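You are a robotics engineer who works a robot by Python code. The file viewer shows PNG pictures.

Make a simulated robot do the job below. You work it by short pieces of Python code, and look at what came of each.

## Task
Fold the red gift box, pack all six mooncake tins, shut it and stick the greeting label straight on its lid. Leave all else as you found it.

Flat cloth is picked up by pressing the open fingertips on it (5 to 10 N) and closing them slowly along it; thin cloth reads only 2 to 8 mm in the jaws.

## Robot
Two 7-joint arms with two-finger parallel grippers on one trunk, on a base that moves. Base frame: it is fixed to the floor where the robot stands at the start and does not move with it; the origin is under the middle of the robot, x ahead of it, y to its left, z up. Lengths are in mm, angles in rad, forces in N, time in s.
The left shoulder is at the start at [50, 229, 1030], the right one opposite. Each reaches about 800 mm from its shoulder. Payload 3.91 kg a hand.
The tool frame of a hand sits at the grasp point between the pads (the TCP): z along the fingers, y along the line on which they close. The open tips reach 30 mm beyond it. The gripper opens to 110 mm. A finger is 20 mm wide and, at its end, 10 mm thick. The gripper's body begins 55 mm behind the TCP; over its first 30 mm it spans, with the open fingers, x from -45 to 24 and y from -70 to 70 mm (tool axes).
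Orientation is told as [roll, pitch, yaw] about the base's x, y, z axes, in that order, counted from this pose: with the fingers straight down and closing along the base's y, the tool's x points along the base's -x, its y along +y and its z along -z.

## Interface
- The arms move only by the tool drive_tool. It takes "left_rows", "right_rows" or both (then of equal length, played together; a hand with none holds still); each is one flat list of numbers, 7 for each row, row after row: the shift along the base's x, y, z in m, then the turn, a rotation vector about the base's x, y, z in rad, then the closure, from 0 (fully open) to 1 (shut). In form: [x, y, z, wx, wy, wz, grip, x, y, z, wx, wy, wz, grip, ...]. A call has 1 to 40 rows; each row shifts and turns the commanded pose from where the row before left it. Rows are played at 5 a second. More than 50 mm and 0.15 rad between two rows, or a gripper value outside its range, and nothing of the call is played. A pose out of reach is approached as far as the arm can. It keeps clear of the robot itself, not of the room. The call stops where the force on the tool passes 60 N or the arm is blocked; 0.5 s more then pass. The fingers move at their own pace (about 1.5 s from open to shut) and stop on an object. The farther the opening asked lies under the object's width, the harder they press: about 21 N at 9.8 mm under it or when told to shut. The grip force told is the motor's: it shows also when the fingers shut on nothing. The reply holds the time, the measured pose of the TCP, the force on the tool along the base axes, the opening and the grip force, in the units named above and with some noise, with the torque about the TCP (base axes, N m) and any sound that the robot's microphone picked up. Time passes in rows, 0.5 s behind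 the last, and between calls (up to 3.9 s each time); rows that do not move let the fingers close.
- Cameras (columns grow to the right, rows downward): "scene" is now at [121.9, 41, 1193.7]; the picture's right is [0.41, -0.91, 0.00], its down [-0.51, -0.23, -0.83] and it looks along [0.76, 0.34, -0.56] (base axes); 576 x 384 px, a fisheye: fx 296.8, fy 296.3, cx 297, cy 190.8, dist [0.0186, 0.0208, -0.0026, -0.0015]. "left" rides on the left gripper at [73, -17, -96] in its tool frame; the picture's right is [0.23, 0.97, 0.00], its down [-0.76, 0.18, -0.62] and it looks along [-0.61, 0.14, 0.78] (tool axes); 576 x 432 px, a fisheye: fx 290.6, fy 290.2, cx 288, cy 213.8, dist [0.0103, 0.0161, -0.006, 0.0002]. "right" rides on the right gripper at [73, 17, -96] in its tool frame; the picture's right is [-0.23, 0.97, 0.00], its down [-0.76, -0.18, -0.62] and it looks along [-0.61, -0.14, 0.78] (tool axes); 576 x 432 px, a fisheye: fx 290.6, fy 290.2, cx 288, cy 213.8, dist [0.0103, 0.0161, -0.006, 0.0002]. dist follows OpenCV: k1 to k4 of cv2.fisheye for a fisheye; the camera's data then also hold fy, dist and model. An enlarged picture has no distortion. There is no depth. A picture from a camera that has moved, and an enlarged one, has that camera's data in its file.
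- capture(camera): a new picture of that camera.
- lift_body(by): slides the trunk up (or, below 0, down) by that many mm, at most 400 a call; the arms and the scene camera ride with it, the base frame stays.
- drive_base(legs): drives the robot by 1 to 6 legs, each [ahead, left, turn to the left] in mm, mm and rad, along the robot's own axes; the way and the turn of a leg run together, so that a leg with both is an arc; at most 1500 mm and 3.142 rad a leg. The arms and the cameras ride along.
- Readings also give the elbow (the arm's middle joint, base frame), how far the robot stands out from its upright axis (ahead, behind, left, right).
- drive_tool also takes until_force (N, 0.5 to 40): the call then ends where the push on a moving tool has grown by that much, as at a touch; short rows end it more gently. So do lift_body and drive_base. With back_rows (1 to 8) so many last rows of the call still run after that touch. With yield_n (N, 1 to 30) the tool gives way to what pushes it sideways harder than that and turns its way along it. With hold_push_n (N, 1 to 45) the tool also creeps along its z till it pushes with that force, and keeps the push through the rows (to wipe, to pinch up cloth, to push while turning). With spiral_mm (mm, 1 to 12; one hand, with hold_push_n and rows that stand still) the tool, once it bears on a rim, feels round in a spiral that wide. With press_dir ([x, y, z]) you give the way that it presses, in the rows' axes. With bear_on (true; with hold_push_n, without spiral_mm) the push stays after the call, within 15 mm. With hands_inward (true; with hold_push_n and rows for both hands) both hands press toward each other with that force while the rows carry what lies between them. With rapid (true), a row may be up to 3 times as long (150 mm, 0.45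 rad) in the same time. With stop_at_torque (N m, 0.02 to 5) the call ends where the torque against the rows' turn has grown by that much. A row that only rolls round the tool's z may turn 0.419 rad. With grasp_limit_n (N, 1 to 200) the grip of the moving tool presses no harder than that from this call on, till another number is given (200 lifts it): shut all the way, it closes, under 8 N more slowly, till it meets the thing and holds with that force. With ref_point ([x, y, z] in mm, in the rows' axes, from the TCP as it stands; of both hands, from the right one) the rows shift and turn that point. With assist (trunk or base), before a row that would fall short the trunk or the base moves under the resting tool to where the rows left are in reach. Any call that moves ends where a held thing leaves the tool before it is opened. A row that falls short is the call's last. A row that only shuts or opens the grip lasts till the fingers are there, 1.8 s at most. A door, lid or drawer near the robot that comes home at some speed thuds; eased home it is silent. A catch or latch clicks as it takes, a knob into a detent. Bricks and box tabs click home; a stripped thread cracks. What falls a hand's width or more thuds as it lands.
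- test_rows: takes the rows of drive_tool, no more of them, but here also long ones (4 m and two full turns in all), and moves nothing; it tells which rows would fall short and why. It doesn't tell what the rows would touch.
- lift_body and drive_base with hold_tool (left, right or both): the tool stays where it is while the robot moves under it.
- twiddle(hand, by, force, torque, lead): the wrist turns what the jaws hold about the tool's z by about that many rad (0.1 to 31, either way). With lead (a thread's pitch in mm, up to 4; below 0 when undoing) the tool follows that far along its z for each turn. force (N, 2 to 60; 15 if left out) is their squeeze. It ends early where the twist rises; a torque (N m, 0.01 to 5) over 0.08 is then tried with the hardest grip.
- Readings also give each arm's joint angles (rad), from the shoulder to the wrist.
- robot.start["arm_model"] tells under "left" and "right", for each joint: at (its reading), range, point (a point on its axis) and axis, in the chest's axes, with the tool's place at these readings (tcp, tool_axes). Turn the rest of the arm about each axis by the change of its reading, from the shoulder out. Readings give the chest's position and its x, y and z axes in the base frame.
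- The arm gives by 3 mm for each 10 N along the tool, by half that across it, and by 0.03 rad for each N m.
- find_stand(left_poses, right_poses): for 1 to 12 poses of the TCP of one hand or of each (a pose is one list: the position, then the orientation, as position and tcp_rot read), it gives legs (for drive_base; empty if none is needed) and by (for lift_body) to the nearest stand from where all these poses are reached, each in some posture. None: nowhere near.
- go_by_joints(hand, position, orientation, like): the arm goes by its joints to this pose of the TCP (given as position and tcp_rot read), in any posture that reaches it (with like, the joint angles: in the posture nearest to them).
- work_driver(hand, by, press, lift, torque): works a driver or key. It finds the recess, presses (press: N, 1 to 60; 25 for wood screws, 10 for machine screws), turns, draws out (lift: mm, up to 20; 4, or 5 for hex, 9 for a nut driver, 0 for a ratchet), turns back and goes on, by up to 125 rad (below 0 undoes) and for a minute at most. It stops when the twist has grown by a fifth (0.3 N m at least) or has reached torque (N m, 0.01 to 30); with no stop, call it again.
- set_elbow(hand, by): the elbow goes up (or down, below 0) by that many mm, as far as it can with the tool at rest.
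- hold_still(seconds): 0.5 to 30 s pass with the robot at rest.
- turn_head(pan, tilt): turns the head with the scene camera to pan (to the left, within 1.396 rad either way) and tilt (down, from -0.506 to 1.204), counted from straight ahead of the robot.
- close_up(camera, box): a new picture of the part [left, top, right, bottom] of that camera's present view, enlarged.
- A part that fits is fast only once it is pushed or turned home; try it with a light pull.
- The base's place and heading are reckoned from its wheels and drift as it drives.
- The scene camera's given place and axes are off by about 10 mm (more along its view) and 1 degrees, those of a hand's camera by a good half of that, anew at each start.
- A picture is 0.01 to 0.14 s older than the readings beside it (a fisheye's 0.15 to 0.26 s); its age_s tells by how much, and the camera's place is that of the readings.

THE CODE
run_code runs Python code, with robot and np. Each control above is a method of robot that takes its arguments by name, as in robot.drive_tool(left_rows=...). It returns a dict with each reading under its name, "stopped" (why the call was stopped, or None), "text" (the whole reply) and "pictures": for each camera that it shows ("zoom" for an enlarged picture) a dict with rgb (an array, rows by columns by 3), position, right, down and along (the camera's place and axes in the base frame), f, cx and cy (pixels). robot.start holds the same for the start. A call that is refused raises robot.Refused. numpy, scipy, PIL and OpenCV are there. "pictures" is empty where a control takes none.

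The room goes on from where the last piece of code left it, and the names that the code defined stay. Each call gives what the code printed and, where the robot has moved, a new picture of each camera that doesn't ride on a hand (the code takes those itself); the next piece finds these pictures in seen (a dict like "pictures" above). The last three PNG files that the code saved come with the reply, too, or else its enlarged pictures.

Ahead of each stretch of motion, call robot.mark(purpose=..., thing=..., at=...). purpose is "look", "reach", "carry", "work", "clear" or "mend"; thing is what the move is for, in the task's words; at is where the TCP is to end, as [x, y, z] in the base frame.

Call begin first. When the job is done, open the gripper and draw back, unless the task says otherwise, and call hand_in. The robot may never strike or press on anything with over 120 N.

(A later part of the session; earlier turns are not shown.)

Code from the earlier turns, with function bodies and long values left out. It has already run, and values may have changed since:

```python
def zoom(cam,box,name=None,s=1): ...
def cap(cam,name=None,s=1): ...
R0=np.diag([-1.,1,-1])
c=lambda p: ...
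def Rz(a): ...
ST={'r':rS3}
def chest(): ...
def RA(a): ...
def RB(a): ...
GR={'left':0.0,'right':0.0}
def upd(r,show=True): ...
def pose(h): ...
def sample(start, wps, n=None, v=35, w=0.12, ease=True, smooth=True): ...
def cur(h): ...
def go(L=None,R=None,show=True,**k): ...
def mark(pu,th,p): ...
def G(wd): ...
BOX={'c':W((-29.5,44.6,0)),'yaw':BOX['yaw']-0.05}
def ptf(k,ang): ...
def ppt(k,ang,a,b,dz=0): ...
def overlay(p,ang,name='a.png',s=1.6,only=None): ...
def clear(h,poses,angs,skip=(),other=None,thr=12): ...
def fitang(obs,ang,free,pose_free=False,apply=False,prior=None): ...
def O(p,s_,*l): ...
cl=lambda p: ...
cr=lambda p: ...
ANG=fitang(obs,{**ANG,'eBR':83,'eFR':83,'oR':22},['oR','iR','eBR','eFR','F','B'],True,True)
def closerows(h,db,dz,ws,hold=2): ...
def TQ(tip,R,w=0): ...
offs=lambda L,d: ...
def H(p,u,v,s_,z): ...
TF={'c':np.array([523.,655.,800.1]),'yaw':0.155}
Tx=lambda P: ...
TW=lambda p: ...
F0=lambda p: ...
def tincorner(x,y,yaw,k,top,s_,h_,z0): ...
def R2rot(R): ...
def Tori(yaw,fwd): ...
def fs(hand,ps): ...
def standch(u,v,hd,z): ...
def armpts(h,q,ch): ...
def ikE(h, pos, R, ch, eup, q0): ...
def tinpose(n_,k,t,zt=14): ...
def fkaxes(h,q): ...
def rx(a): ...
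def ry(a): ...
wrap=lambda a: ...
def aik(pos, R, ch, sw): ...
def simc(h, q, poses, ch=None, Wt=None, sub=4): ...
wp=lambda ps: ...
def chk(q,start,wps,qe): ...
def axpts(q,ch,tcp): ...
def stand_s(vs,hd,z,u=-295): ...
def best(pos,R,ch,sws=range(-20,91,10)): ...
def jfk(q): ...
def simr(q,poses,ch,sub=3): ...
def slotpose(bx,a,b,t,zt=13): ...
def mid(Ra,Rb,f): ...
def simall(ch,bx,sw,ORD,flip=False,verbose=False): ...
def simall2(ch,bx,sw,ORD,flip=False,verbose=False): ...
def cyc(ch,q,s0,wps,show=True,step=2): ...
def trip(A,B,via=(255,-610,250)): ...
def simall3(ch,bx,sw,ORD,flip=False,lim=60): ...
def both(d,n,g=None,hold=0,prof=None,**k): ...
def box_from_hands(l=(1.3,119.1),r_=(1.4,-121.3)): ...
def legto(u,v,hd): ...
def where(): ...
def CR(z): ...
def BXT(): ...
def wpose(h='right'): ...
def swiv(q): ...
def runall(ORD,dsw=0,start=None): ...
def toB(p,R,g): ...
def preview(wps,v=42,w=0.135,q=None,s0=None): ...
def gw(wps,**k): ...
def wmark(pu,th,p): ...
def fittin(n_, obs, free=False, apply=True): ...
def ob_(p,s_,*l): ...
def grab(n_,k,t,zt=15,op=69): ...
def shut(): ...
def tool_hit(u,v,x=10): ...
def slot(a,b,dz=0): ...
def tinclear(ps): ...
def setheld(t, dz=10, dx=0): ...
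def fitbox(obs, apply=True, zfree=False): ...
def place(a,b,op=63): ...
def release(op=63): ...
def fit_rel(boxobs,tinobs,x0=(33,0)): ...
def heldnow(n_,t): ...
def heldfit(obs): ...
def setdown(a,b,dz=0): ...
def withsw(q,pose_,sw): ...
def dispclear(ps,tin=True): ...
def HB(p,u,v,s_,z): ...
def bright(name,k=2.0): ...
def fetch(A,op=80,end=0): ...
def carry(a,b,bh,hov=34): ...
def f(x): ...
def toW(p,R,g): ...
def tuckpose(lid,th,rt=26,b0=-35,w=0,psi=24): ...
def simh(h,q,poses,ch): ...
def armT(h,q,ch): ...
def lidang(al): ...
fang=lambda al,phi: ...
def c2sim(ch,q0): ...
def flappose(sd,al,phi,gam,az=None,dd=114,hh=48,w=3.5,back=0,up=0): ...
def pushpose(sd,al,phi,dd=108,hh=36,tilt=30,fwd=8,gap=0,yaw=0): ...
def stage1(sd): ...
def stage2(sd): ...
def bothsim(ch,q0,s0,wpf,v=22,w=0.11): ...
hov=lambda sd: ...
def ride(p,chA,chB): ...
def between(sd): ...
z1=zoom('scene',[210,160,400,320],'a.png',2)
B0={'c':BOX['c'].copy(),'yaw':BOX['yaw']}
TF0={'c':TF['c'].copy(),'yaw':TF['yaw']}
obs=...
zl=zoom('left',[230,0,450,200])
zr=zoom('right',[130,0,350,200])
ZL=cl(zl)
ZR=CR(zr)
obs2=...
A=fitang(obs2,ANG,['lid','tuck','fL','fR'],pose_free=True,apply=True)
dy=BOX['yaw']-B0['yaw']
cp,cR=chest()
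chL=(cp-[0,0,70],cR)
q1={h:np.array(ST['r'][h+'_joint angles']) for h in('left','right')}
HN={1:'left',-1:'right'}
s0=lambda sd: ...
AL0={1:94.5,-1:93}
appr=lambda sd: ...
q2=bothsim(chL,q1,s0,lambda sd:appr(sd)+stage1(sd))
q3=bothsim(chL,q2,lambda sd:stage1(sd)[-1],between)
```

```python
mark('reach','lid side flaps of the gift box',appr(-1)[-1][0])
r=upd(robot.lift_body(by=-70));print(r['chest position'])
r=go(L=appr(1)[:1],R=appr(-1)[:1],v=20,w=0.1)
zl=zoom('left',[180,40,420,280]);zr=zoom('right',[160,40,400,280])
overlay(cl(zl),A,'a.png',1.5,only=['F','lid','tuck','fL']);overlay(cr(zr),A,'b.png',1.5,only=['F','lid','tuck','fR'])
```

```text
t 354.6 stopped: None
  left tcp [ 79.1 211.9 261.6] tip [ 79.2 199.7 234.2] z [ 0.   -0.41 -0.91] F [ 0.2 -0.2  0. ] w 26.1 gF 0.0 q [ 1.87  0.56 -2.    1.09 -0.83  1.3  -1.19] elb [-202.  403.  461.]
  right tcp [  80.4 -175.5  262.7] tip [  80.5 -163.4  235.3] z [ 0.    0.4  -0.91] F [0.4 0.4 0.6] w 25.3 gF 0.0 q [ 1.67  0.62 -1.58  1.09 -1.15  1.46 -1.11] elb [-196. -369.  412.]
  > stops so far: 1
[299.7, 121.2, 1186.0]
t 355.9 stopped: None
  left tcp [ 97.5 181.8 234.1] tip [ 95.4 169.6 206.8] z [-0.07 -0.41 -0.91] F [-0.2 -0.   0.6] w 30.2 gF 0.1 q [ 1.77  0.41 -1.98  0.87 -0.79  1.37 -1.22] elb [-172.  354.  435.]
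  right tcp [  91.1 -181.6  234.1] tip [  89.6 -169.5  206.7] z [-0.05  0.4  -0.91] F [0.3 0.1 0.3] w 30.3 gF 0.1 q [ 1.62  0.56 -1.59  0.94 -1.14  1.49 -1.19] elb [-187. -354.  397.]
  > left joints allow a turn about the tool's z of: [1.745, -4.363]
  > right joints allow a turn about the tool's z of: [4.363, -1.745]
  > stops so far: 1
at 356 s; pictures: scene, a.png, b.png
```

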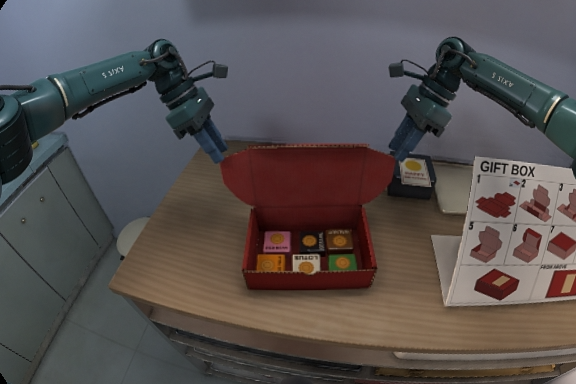

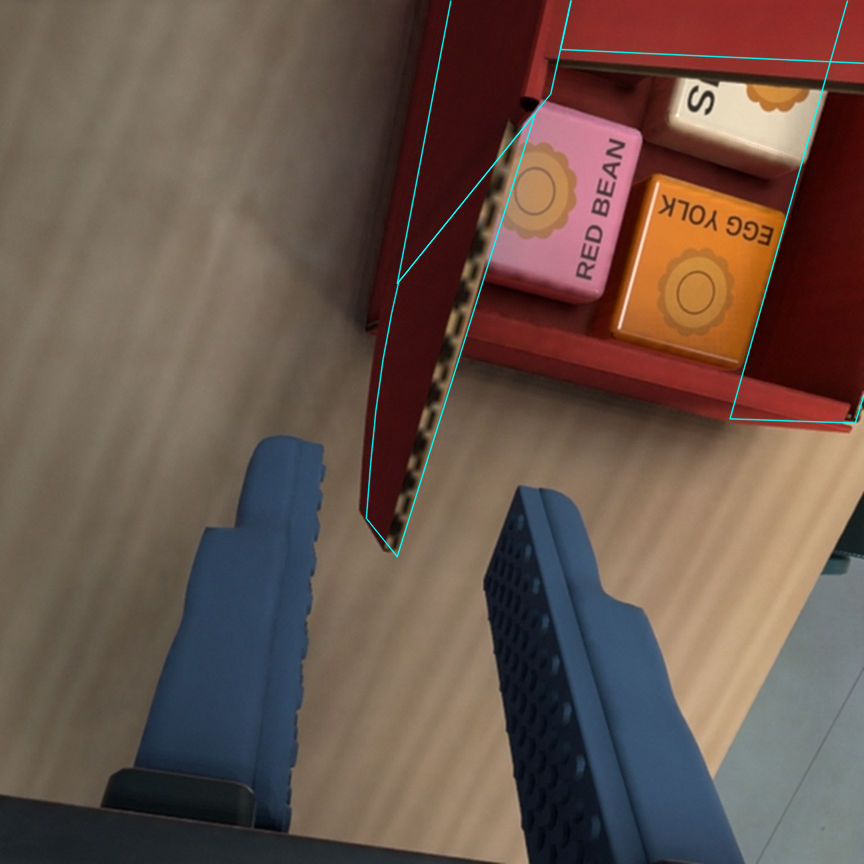

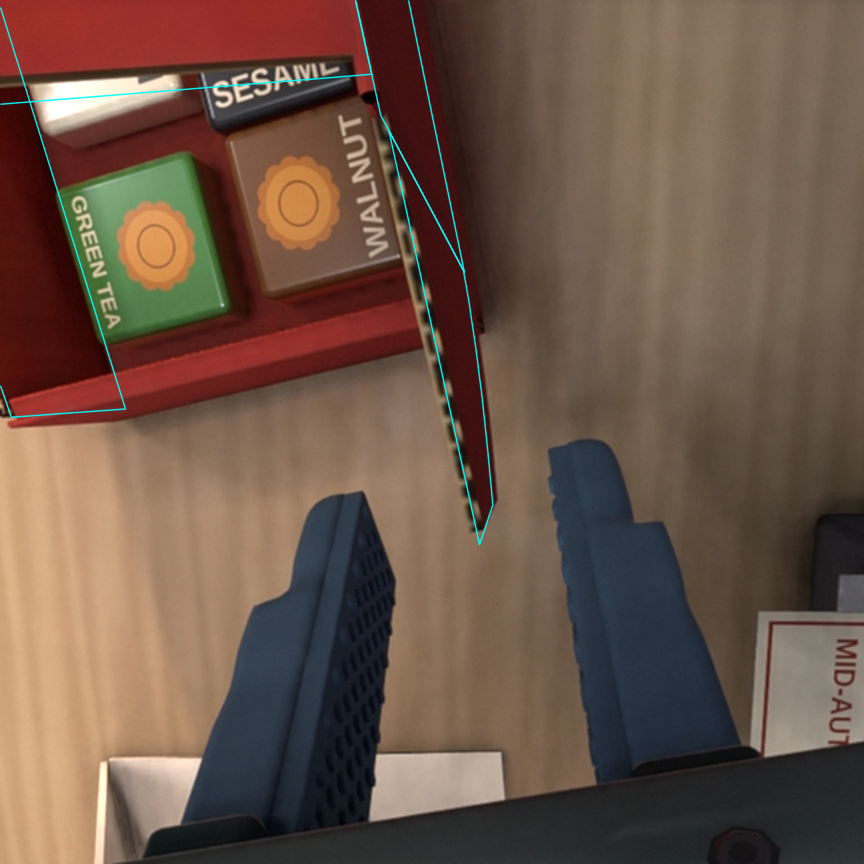

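```python
r=go(L=[flappose(1,94.3,0,66,w=14)],R=[flappose(-1,93.2,0,66,w=14)],v=16,w=0.1,show=False)
r=both((0,0,0),1,g=G(3.5))
mark('work','fold in the lid side flaps',stage1(-1)[-1][0])
r=go(L=stage1(1),R=stage1(-1),v=22,w=0.11)
z1=zoom('scene',[200,110,420,310],'a.png',1.8)
overlay(c(z1),fang(84,100),'b.png',1.8,only=['F','lid','tuck','fL','fR'])
```

```text
t 358.0 stopped: None
  left tcp [ 91.4 170.  205.5] tip [ 89.2 157.7 178.2] z [-0.07 -0.41 -0.91] F [1.  0.7 0.6] w 3.6 gF 1.9 q [ 1.74  0.42 -1.98  0.93 -0.82  1.3  -1.21] elb [-170.  362.  425.]
  right tcp [  89.1 -169.6  204.5] tip [  87.7 -157.3  177.2] z [-0.05  0.41 -0.91] F [ 0.3 -0.1  0. ] w 4.3 gF 0.1 q [ 1.57  0.55 -1.59  0.97 -1.15  1.42 -1.17] elb [-183. -354.  387.]
  > left joints allow a turn about the tool's z of: [1.92, -4.363]
  > right joints allow a turn about the tool's z of: [4.363, -1.745]
  > stops so far: 1
t 362.0 stopped: None
  left tcp [  7.2 103.2 194.8] tip [ 29.9 105.3 175.3] z [ 0.76  0.07 -0.65] F [-0.1  5.1  0.8] w 6.0 gF 5.5 q [ 1.84  0.4  -2.09  1.98 -2.4   1.28  1.96] elb [-173.  355.  456.]
  right tcp [   7.6 -104.5  197.1] tip [  30.2 -106.4  177.5] z [ 0.75 -0.06 -0.65] F [-0.1 -2.3  1. ] w 4.0 gF 1.1 q [ 1.57  0.65 -1.79  2.06 -2.54  1.4   1.69] elb [-199. -380.  376.]
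  > left joints allow a turn about the tool's z of: [5.411, -1.745]
  > right joints allow a turn about the tool's z of: [1.745, -5.236]
  > stops so far: 1
at 362 s; pictures: scene, a.png, b.png
```

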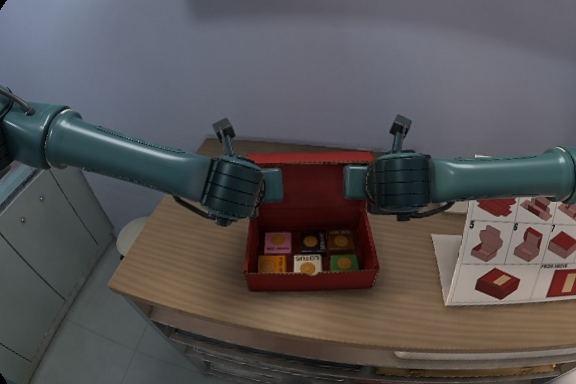

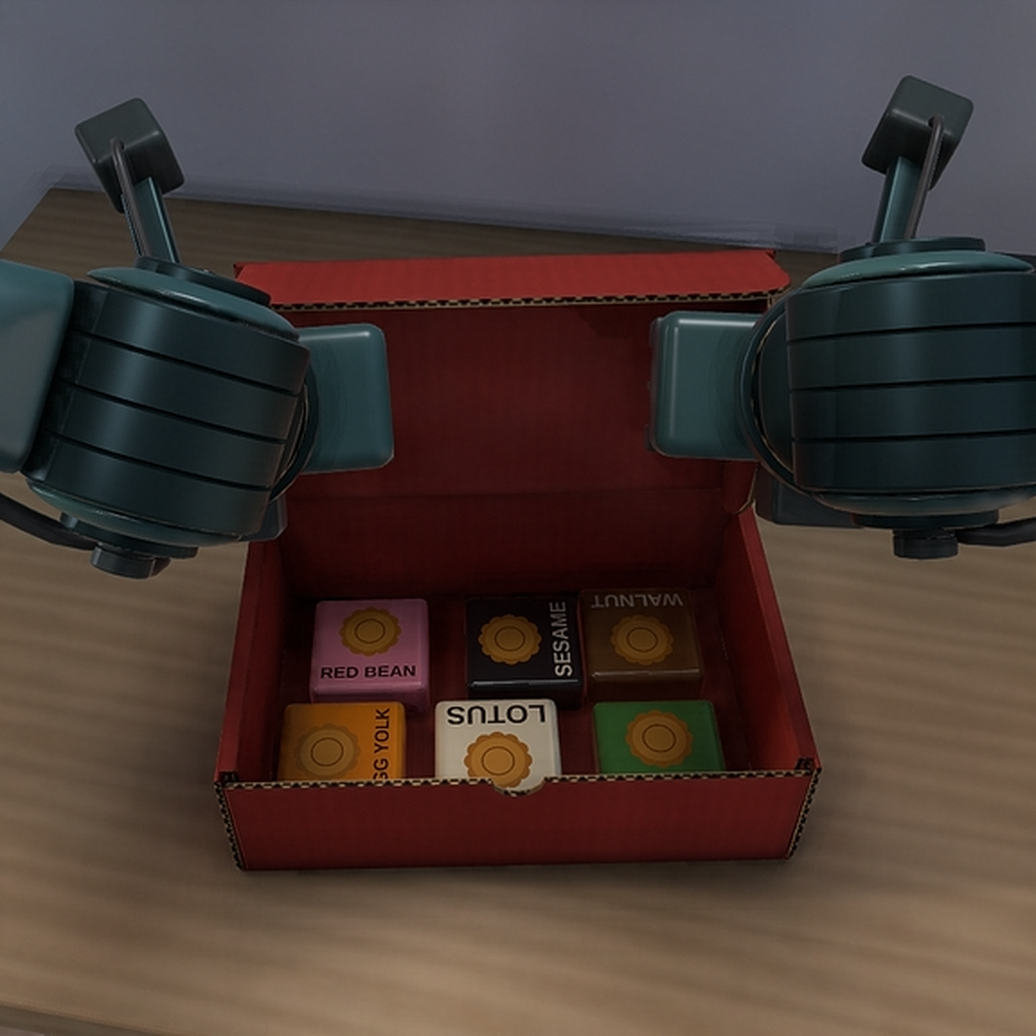

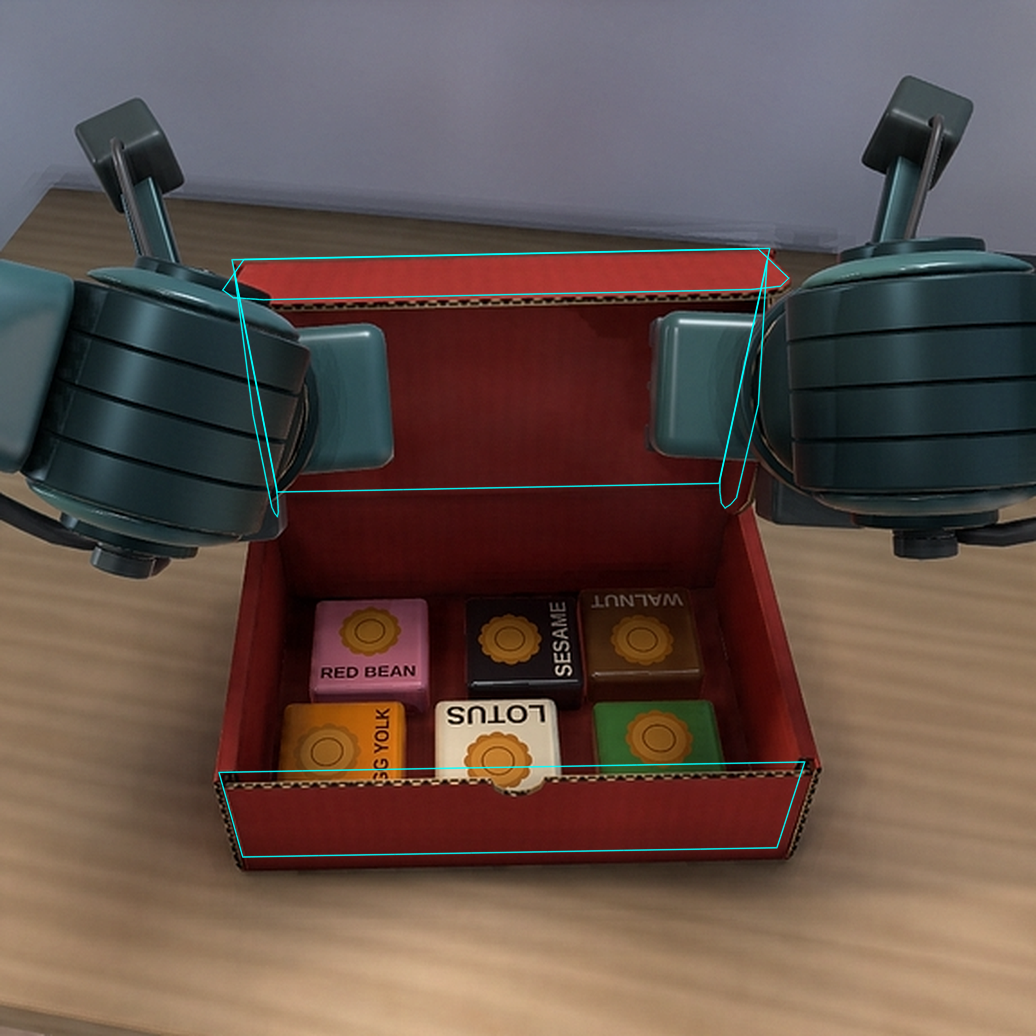

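```python
pl=cap('left');pr=cap('right')
overlay(cl(pl),fang(84,100),'a.png',1.8,only=['F','lid','tuck','fL']);overlay(cr(pr),fang(84,100),'b.png',1.8,only=['F','lid','tuck','fR'])
print(stage1(1)[-1][0],stage1(-1)[-1][0])
```

```text
[  9.58128596 103.59496615 194.60383072] [   9.58128596 -103.59496615  194.60383072]
at 362 s; pictures: a.png, b.png
```

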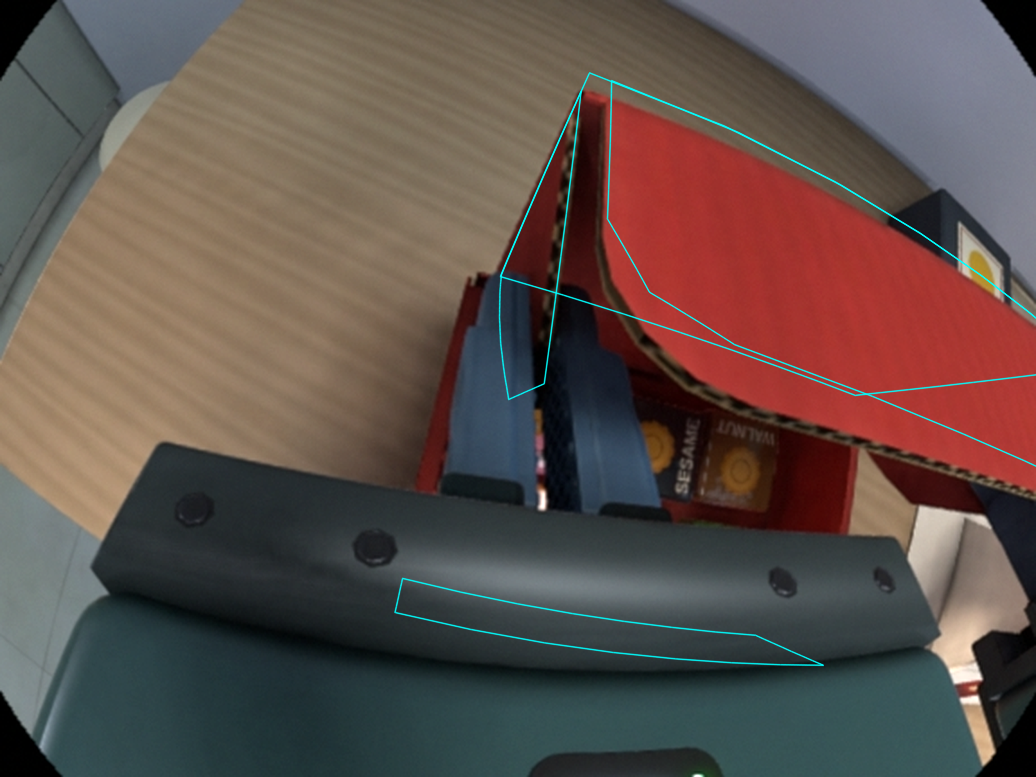

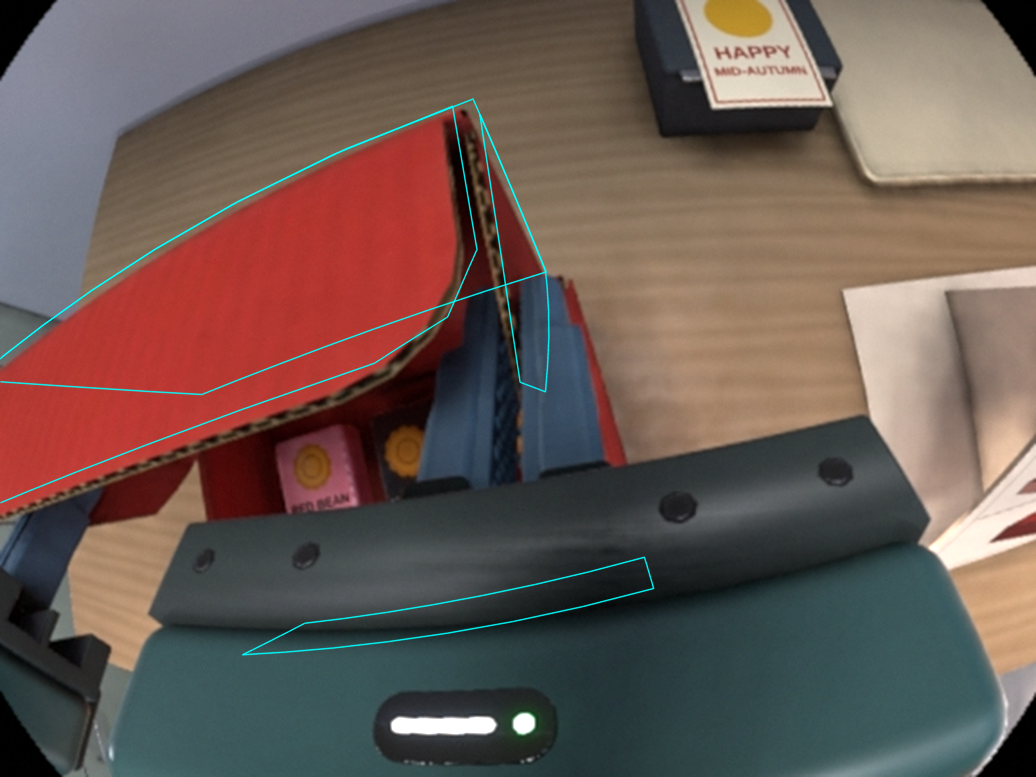

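```python
mark('reach','outer faces of the lid side flaps',between(-1)[3][0])
r=go(L=between(1)[:4],R=between(-1)[:4],v=22,w=0.11)
z1=zoom('scene',[200,110,420,310]);overlay(c(z1),fang(86,47),'a.png',1.8,only=['F','lid','tuck','fL','fR'])
zl=zoom('left',[160,20,440,300]);zr=zoom('right',[140,20,420,300])
overlay(cl(zl),fang(86,47),'b.png',1.5,only=['F','lid','tuck','fL']);overlay(cr(zr),fang(86,47),'c.png',1.5,only=['F','lid','tuck','fR'])
```

```text
t 365.9 stopped: None
  left tcp [ 61.3 176.3 235.9] tip [ 65.2 165.3 208.3] z [ 0.13 -0.37 -0.92] F [-0.4 -0.5 -0.1] w 0.0 gF 16.7 q [ 1.82  0.64 -1.89  1.37 -1.11  1.12 -0.93] elb [-206.  420.  441.]
  right tcp [  64.4 -175.3  234.5] tip [  68.4 -164.2  206.9] z [ 0.13  0.37 -0.92] F [-0.7  0.5  0. ] w 0.2 gF 15.0 q [ 1.67  0.75 -1.65  1.36 -1.26  1.25 -0.97] elb [-220. -403.  406.]
  > left joints allow a turn about the tool's z of: [2.094, -4.189]
  > right joints allow a turn about the tool's z of: [4.189, -1.92]
  > stops so far: 1
at 366 s; pictures: scene, a.png, b.png, c.png
```

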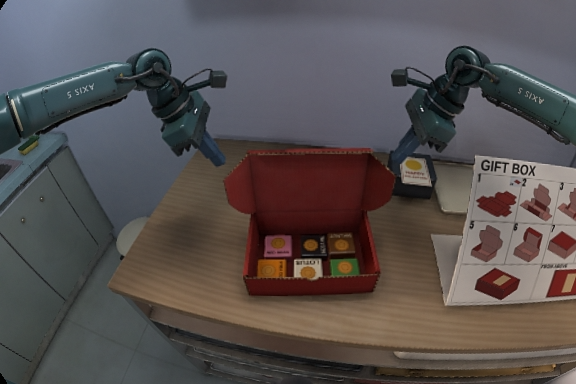

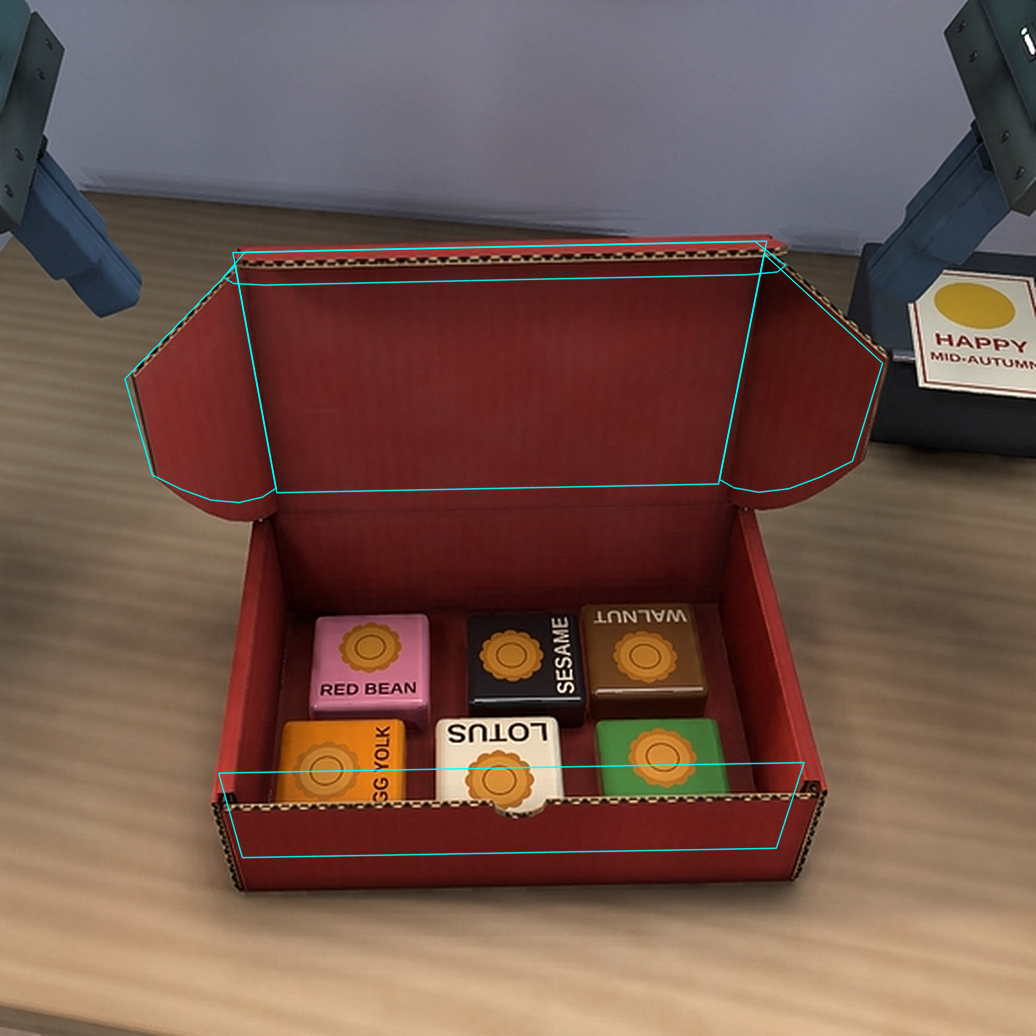

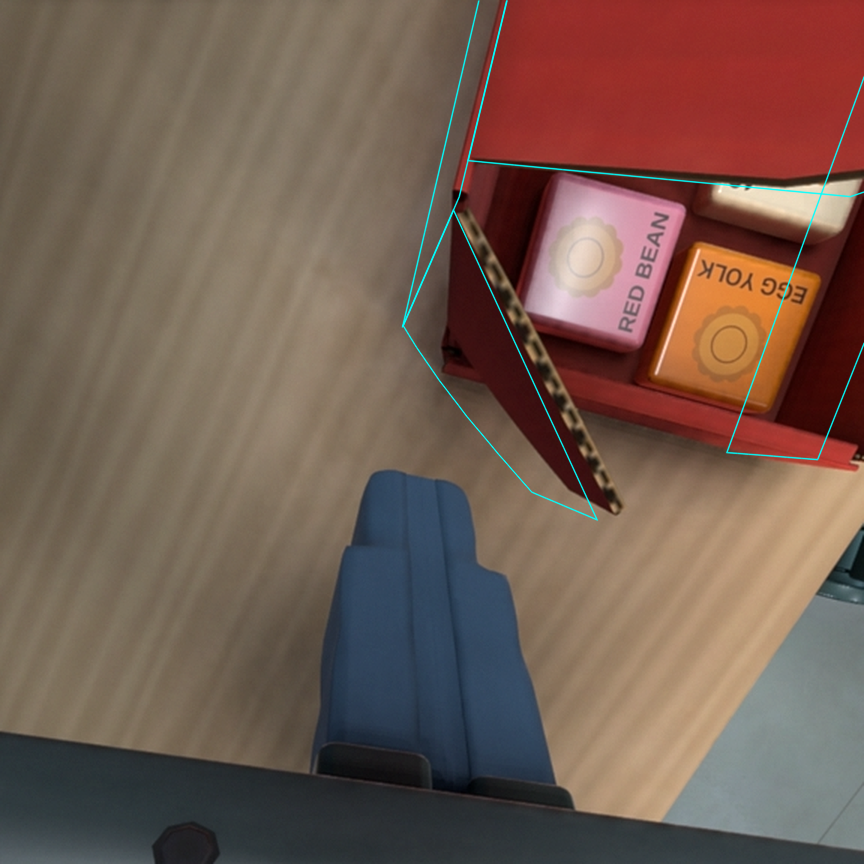

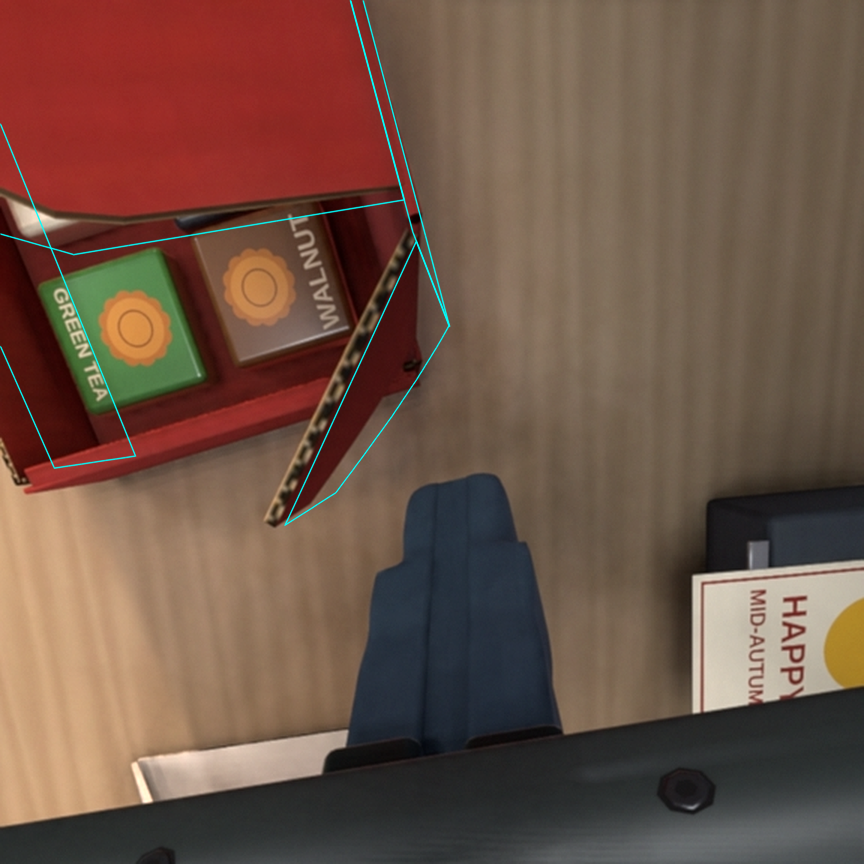

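```python
def CL(z):
    q=cl(z);q['cam']='left';return q
obs=O(z1,1.8,('F',-152.5,121.5,0,219,803),('F',-152.5,-121.5,0,815,793),('F',-80,121.5,-1.4,246,889),('F',-80,-121.5,-1.4,787,880),('lid',308,113,0,238,250),('lid',308,-113,0,770,236),('fL',280,177,0,133,376),('fR',280,-177,0,886,353),('tuck',376,0,0,512,259))
obs+=O(CL(zl),1.5,('fL',280,177,0,618,512),('fL',301,114,0,463,210),('lid',308,108,0,470,158))+O(CR(zr),1.5,('fR',280,-177,0,270,521),('fR',301,-114,0,415,228),('lid',308,-108,0,400,188),('F',-152.5,-121.5,0,22,480))
A=fitang(obs,fang(88,48),['lid','tuck','fL','fR'],pose_free=True,apply=True)
print(Tx(BOX['c']),np.degrees(BOX['yaw']-TF['yaw']))
overlay(c(z1),A,'a.png',1.8,only=['F','lid','tuck','fL','fR'])
```

```text
{'lid': 0.7, 'tuck': 61.8, 'fL': 49.0, 'fR': 48.5, 'da': -13.7, 'db': -0.4, 'mrad': 5.5} [-3.  0. -3. -3. -6.  0. -3. -3. -6.  1. -4.  2. -8.  0. -3.  5. -7.  0.
  7.  7. -3.  6. -3.  2. -1.  5.  1. 16. 11.  8.  2. -1.]
[ 186.78058725 -435.58740503    0.        ] 8.623152727216562
at 366 s; pictures: a.png
```

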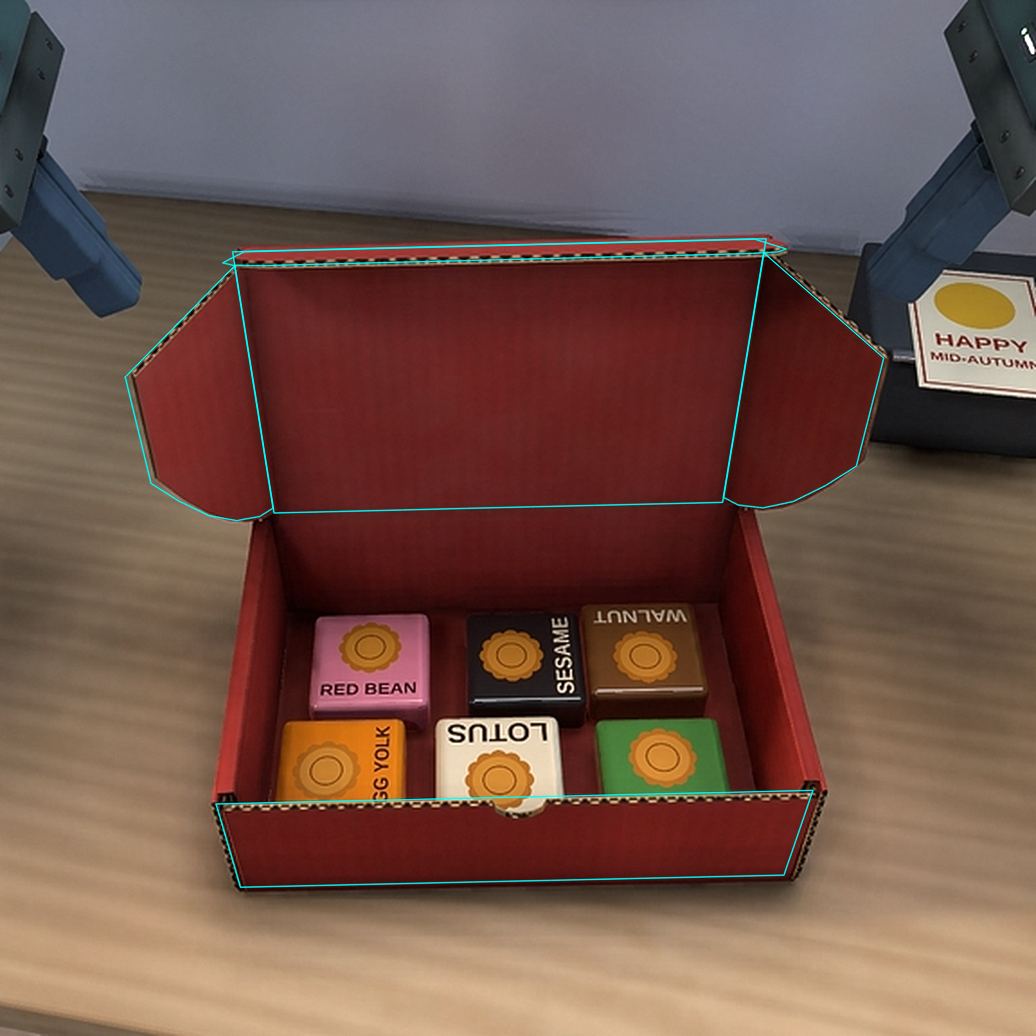

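```python
PS2=[(91,49),(89,62),(86,77),(80,91),(73,97),(66,99),(58,99),(48,98),(40,96),(34,94)]
st=lambda sd:[pushpose(sd,91,49,gap=8,tilt=27,dd=112)]+stage2(sd)[:5]
q1={h:np.array(ST['r'][h+'_joint angles']) for h in('left','right')}
q2=bothsim(chest(),q1,lambda sd:cur(HN[sd]),lambda sd:st(sd)+stage2(sd)[5:])
clear('right',sample(cur('right'),st(-1)[:2],v=12),A)
```

```text
left 10 err 0 margin 0.53(j3) card 521 [ 1.69  0.79 -2.04  1.85 -1.38  0.67 -0.62] E [281. 436.  19.] W [438. 207. -94.] 
   right 10 err 0 margin 0.67(j4) card 98 [ 1.46  0.95 -1.74  1.84 -1.44  0.85 -0.75] E [ 245. -470.  -24.] W [ 439. -251.  -94.] hand-dispenser 131@1 hand-card 36@2
   ('f-', 'fR') rows 2 - 4 min (4, -0.3)
   ('f+', 'fR') rows 3 - 4 min (4, 5.5)
at 366 s; pictures: none, as the robot has not moved
```

```python
mark('work','press the side flaps in and lower the lid',stage2(-1)[-1][0])
r=go(L=st(1),R=st(-1),v=9,w=0.05)
z1=zoom('scene',[200,120,420,320]);overlay(c(z1),fang(73,97),'a.png',1.8,only=['F','lid','tuck','fL','fR'])
zl=zoom('left',[160,20,460,320]);zr=zoom('right',[120,20,420,320])
overlay(cl(zl),fang(73,97),'b.png',1.5,only=['F','lid','tuck','fL']);overlay(cr(zr),fang(73,97),'c.png',1.5,only=['F','lid','tuck','fR'])
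print(st(1)[-1][0])
```

```text
t 368.8 stopped: None
  left tcp [ 10.5 135.2 186.3] tip [ 14.8 120.5 160.5] z [ 0.14 -0.49 -0.86] F [-0.9  1.   0.2] w 0.0 gF 16.5 q [ 1.77  0.74 -1.95  1.71 -1.21  0.82 -0.72] elb [-205.  448.  425.]
  right tcp [   7.6 -133.7  189. ] tip [  11.7 -119.   163.2] z [ 0.14  0.49 -0.86] F [-0.2 -1.6  0.1] w 0.2 gF 14.6 q [ 1.56  0.88 -1.67  1.71 -1.31  1.   -0.8 ] elb [-235. -434.  382.]
  > left joints allow a turn about the tool's z of: [2.269, -4.189]
  > right joints allow a turn about the tool's z of: [4.189, -2.094]
  > stops so far: 1
[  9.29788101 132.7848736  188.03653891]
at 369 s; pictures: scene, a.png, b.png, c.png
```

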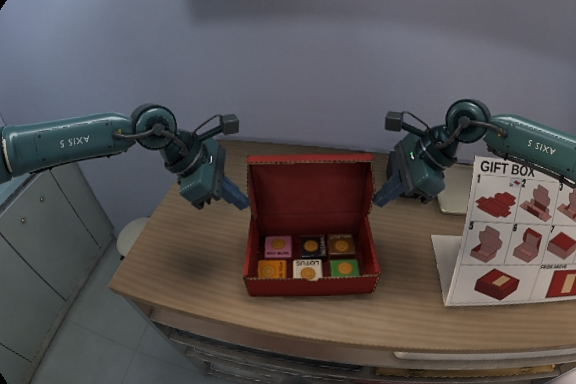

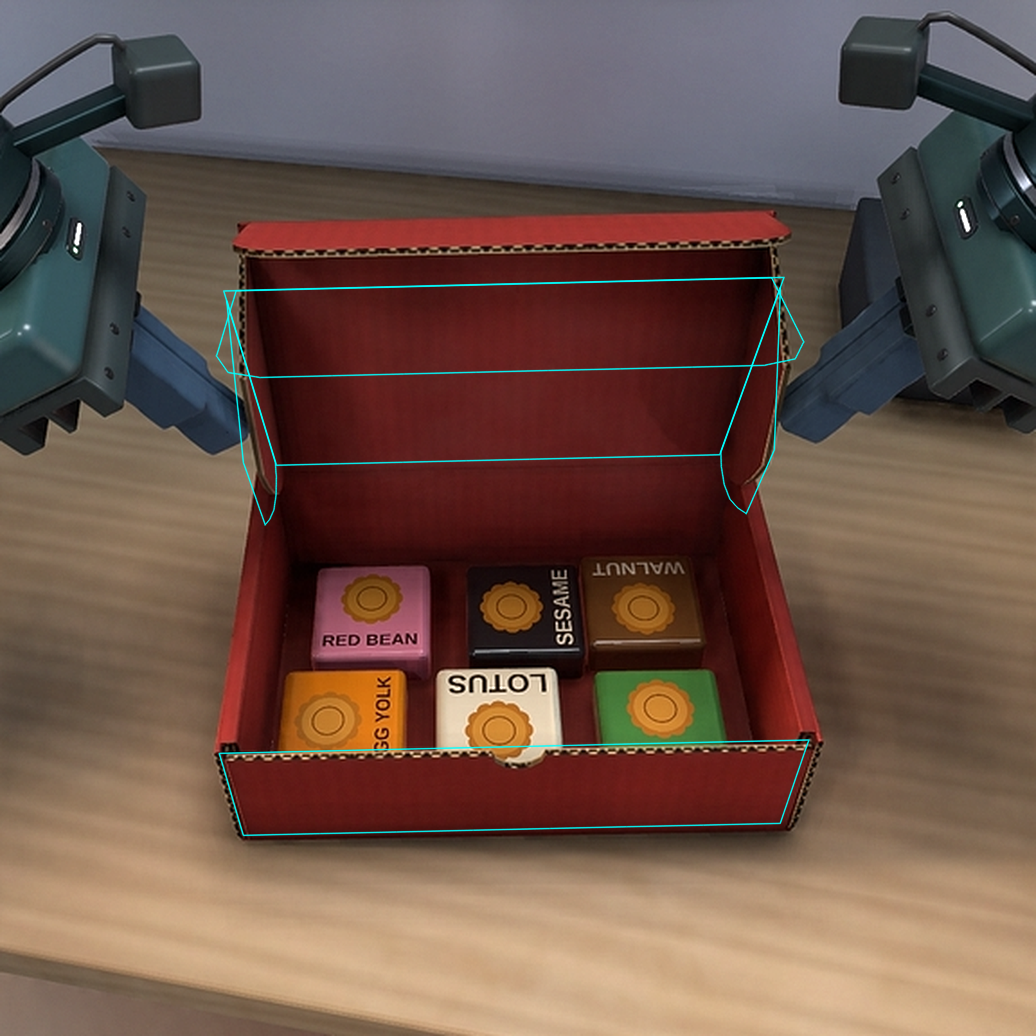

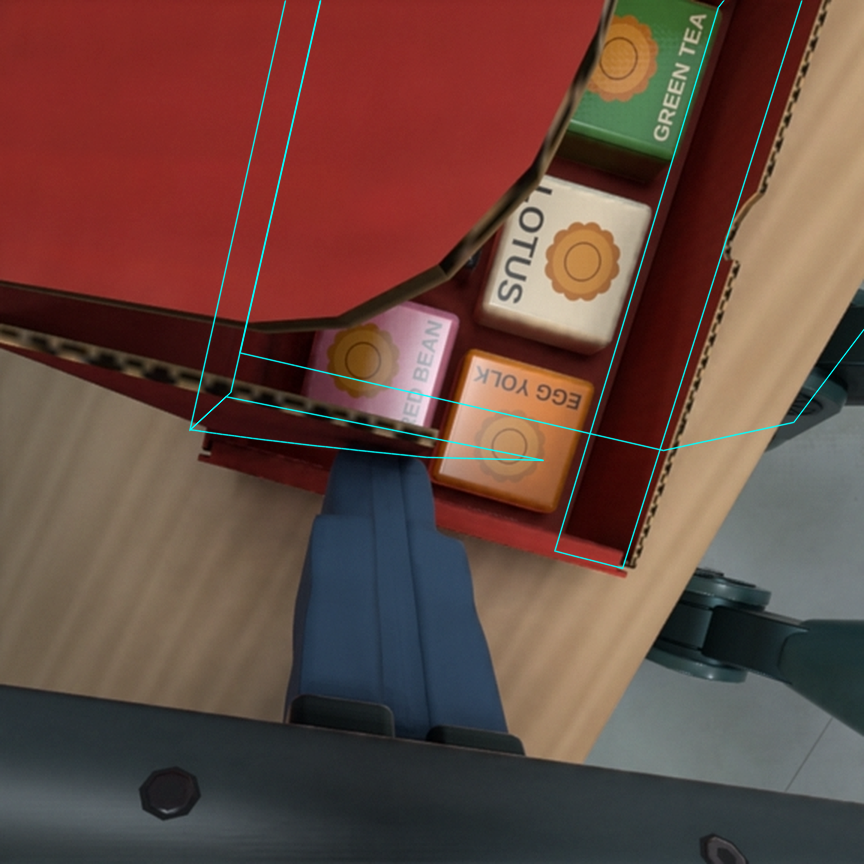

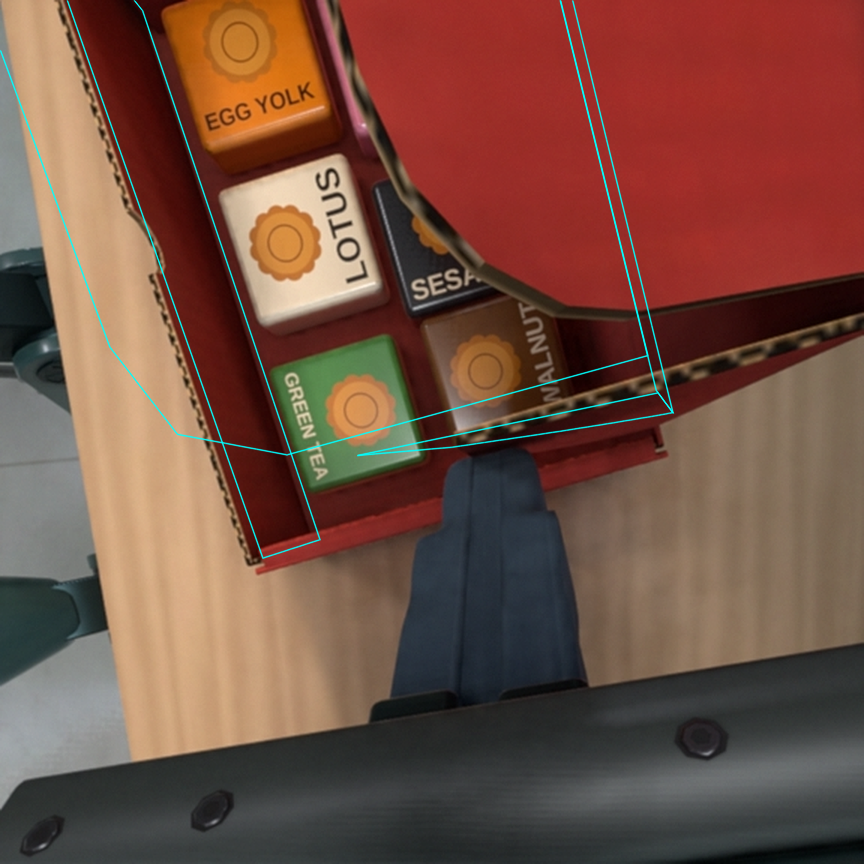

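```python
obs=O(z1,1.8,('F',-152.5,121.5,0,222,755),('F',-152.5,-121.5,0,813,743),('F',-80,121.5,-1.4,247,837),('F',-80,-121.5,-1.4,786,828),('lid',308,113,0,239,226),('lid',308,-113,0,776,213),('tuck',376,0,0,513,247))
obs+=O(CL(zl),1.5,('fL',280,177,0,437,437),('F',-152.5,121.5,0,634,566),('F',-152.5,12,0,738,262))+O(CR(zr),1.5,('fR',280,-177,0,458,438),('F',-152.5,-121.5,0,253,563),('F',-152.5,-12,0,153,276))
A=fitang(obs,fang(86,95),['lid','tuck','fL','fR'],pose_free=True,apply=True)
ANG['tuck']=62
TIPC=lambda s,w:np.array([[x,s*(w/2+y),30] for x in(-9,9) for y in(0,9)])
def supp(cw,n,soft=1.5):
    d=cw@n;wt=np.exp((d-d.max())/soft);q=(wt[:,None]*cw).sum(0)/wt.sum();return q+n*(d.max()-q@n)
def vpose(sd,al,phi,tilt=32,fwd=-4,roll=25,dd=114,hh=38,gl=0,gf=0,info=False,w=None):
    A=fang(al,phi);k='fL' if sd>0 else 'fR';X=ppt(k,A,152.5+dd,sd*(113+hh),-1.4-gf);nin=ptf(k,A)[0][:,2]
    Rl,tl=ptf('lid',A);nl=Rl[:,2];L0=ppt('lid',A,200,0,-1.4-gl)
    R=RB(-fwd)@RA(-sd*tilt)@Rz(np.radians(sd*(90-roll)))@R0
    s=1 if (R[:,1]@nl)>0 else -1     # the finger on the flap
    def f(w):
        p=X-supp(TIPC(s,w)@R.T,nin);q=p+supp(TIPC(-s,w)@R.T,nl);return (q-L0)@nl,p,q
    if w is None: w=f(0)[0]/(f(0)[0]-f(50)[0])*50
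    _,p,q=f(w)
    if info: print('al',al,'w %.1f'%w,'lid contact d,b',(Rl.T@(q-tl)-[152.5,0,0]).round(0),'z',R[:,2].round(2),'z.n %.2f'%(-R[:,2]@nl),'tcp',p.round(0))
    return p,R,G(w)
for al,fw in((86,-5),(73,6),(60,17),(47,28),(34,38)):
    for ro in(25,-25): vpose(-1,al,97,fwd=fw,roll=ro,info=True)
```

```text
{'lid': 5.5, 'tuck': 58.6, 'fL': 91.9, 'fR': 95.1, 'da': -3.3, 'db': -2.2, 'mrad': -4.1} [ 0.  4.  2.  5. -1.  6.  0.  5. -2.  3. -0.  4.  0. -0. -1. -0. -3. -1.
 -8. -3.  2. -0.  2.  2.  0. -2.]
al 86 w 41.8 lid contact d,b [117. -95.  -0.] z [-0.07  0.53 -0.84] z.n -0.13 tcp [  62. -125.  209.]
al 86 w 48.7 lid contact d,b [  86. -144.   -0.] z [-0.07  0.53 -0.84] z.n -0.13 tcp [  62. -144.  197.]
al 73 w 41.7 lid contact d,b [116. -95.  -0.] z [ 0.09  0.53 -0.84] z.n -0.16 tcp [  33. -125.  200.]
al 73 w 49.8 lid contact d,b [  84. -144.    0.] z [ 0.09  0.53 -0.84] z.n -0.16 tcp [  36. -145.  189.]
al 60 w 41.6 lid contact d,b [114. -95.  -0.] z [ 0.25  0.53 -0.81] z.n -0.19 tcp [   7. -125.  186.]
al 60 w 51.1 lid contact d,b [  83. -145.   -0.] z [ 0.25  0.53 -0.81] z.n -0.19 tcp [  13. -145.  175.]
al 47 w 41.6 lid contact d,b [113. -95.   0.] z [ 0.4   0.53 -0.75] z.n -0.22 tcp [ -15. -125.  166.]
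al 47 w 52.4 lid contact d,b [  81. -145.    0.] z [ 0.4   0.53 -0.75] z.n -0.22 tcp [  -6. -145.  156.]
al 34 w 41.7 lid contact d,b [111. -95.  -0.] z [ 0.52  0.53 -0.67] z.n -0.26 tcp [ -31. -125.  141.]
al 34 w 54.7 lid contact d,b [  77. -146.   -0.] z [ 0.52  0.53 -0.67] z.n -0.26 tcp [ -20. -145.  134.]
at 369 s; pictures: none, as the robot has not moved
```

```python
from scipy.optimize import brentq
def vp(sd,al,phi,w=43,**k):
    hh=brentq(lambda h:110*(1-vpose(sd,al,phi,hh=h,**k)[2])-w,3,70)
    if k.get('info'): print('hh',hh)
    return vpose(sd,al,phi,hh=hh,**k)
tr1=lambda sd:[vpose(sd,87,76,roll=0,hh=50,dd=104,fwd=3,w=20),vp(sd,91,72,roll=4,gl=6,fwd=-2)]
tr2=lambda sd:[vp(sd,91,80,roll=24,gl=4,fwd=-5),vp(sd,86,94,fwd=-4)]
LS=[(80,97,0),(73,98,5),(60,98,15),(47,98,26),(40,97,31),(34,95,35)]
low=lambda sd:[vp(sd,a,f_,fwd=fw) for a,f_,fw in LS]
q1={h:np.array(ST['r'][h+'_joint angles']) for h in('left','right')}
q2=bothsim(chest(),q1,lambda sd:cur(HN[sd]),lambda sd:tr1(sd)+tr2(sd)+low(sd))
for x in tr1(-1)+tr2(-1): print(x[0].round(0),(x[0]+30*x[1][:,2]).round(0),round(110*(1-x[2])))
clear('right',sample(cur('right'),tr1(-1)+tr2(-1)[:1],v=8,w=0.06),fang(89,74),thr=20)
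clear('right',low(-1),[fang(a,f_) for a,f_,_ in LS],thr=25,other=low(1))
```

```text
left 15 err 2 margin 0.42(j4) card 518 [ 1.55  0.91 -1.95  2.09 -2.35  0.55 -0.58] E [256. 462. -11.] W [ 369.  202. -112.] 
   right 15 err 1 margin 0.42(j4) card 97 [ 1.34  1.09 -1.69  2.1  -2.13  0.57 -0.96] E [ 207. -494.  -40.] W [ 369. -251. -112.] hand-dispenser 138@2 hand-card 30@1
[  45. -150.  197.] [  46. -134.  172.] 20
[  71. -151.  210.] [  70. -135.  184.] 43
[  75. -136.  213.] [  73. -120.  188.] 43
[  61. -127.  210.] [  59. -111.  184.] 43
   ('f+', 'fR') rows 0 - 15 min (2, -0.9)
   ('f-', 'fR') rows 0 - 15 min (4, -1.1)
   ('f+', 'lid') rows 5 - 15 min (15, 7.9)
   ('f+', 'tuck') rows 15 - 15 min (15, 18.3)
   ('f+', 'lid') rows 0 - 5 min (1, -0.3)
   ('f+', 'tuck') rows 0 - 5 min (0, 9.4)
   ('f+', 'fR') rows 0 - 5 min (0, 4.9)
   ('f-', 'fR') rows 0 - 5 min (1, -0.1)
   ('f-', 'eFR') rows 5 - 5 min (5, 24.4)
   ('f-', 'oR') rows 5 - 5 min (5, 20.5)
   ('f-', 'sR') rows 5 - 5 min (5, 20.5)
   ('f-', 'iR') rows 5 - 5 min (5, 21.9)
at 369 s; pictures: none, as the robot has not moved
```

```python
mark('mend','get a finger behind the lid while holding each side flap',tr2(-1)[0][0])
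r=go(L=tr1(1),R=tr1(-1),v=9,w=0.06)
z1=zoom('scene',[200,110,420,310]);overlay(c(z1),fang(90,72),'a.png',1.5,only=['F','lid','tuck','fL','fR'])
zl=zoom('left',[160,40,440,320]);zr=zoom('right',[140,40,420,320])
overlay(cl(zl),fang(90,72),'b.png',1.5,only=['F','lid','tuck','fL']);overlay(cr(zr),fang(90,72),'c.png',1.5,only=['F','lid','tuck','fR'])
```

```text
t 371.1 stopped: None
  left tcp [ 69.9 149.1 211.9] tip [ 69.1 133.1 186.6] z [-0.03 -0.53 -0.84] F [-0.1  0.7  0.9] w 42.8 gF 0.2 q [ 1.67  0.59 -1.79  1.25 -0.93  1.16 -1.14] elb [-175.  410.  408.]
  right tcp [  71.2 -152.8  208.9] tip [  70.4 -136.9  183.5] z [-0.03  0.53 -0.85] F [ 0.2 -1.  -1.3] w 43.2 gF 0.3 q [ 1.54  0.7  -1.57  1.23 -1.07  1.3  -1.18] elb [-190. -389.  376.]
  > left joints allow a turn about the tool's z of: [1.92, -4.538]
  > right joints allow a turn about the tool's z of: [4.538, -1.745]
  > stops so far: 1
at 371 s; pictures: scene, a.png, b.png, c.png
```

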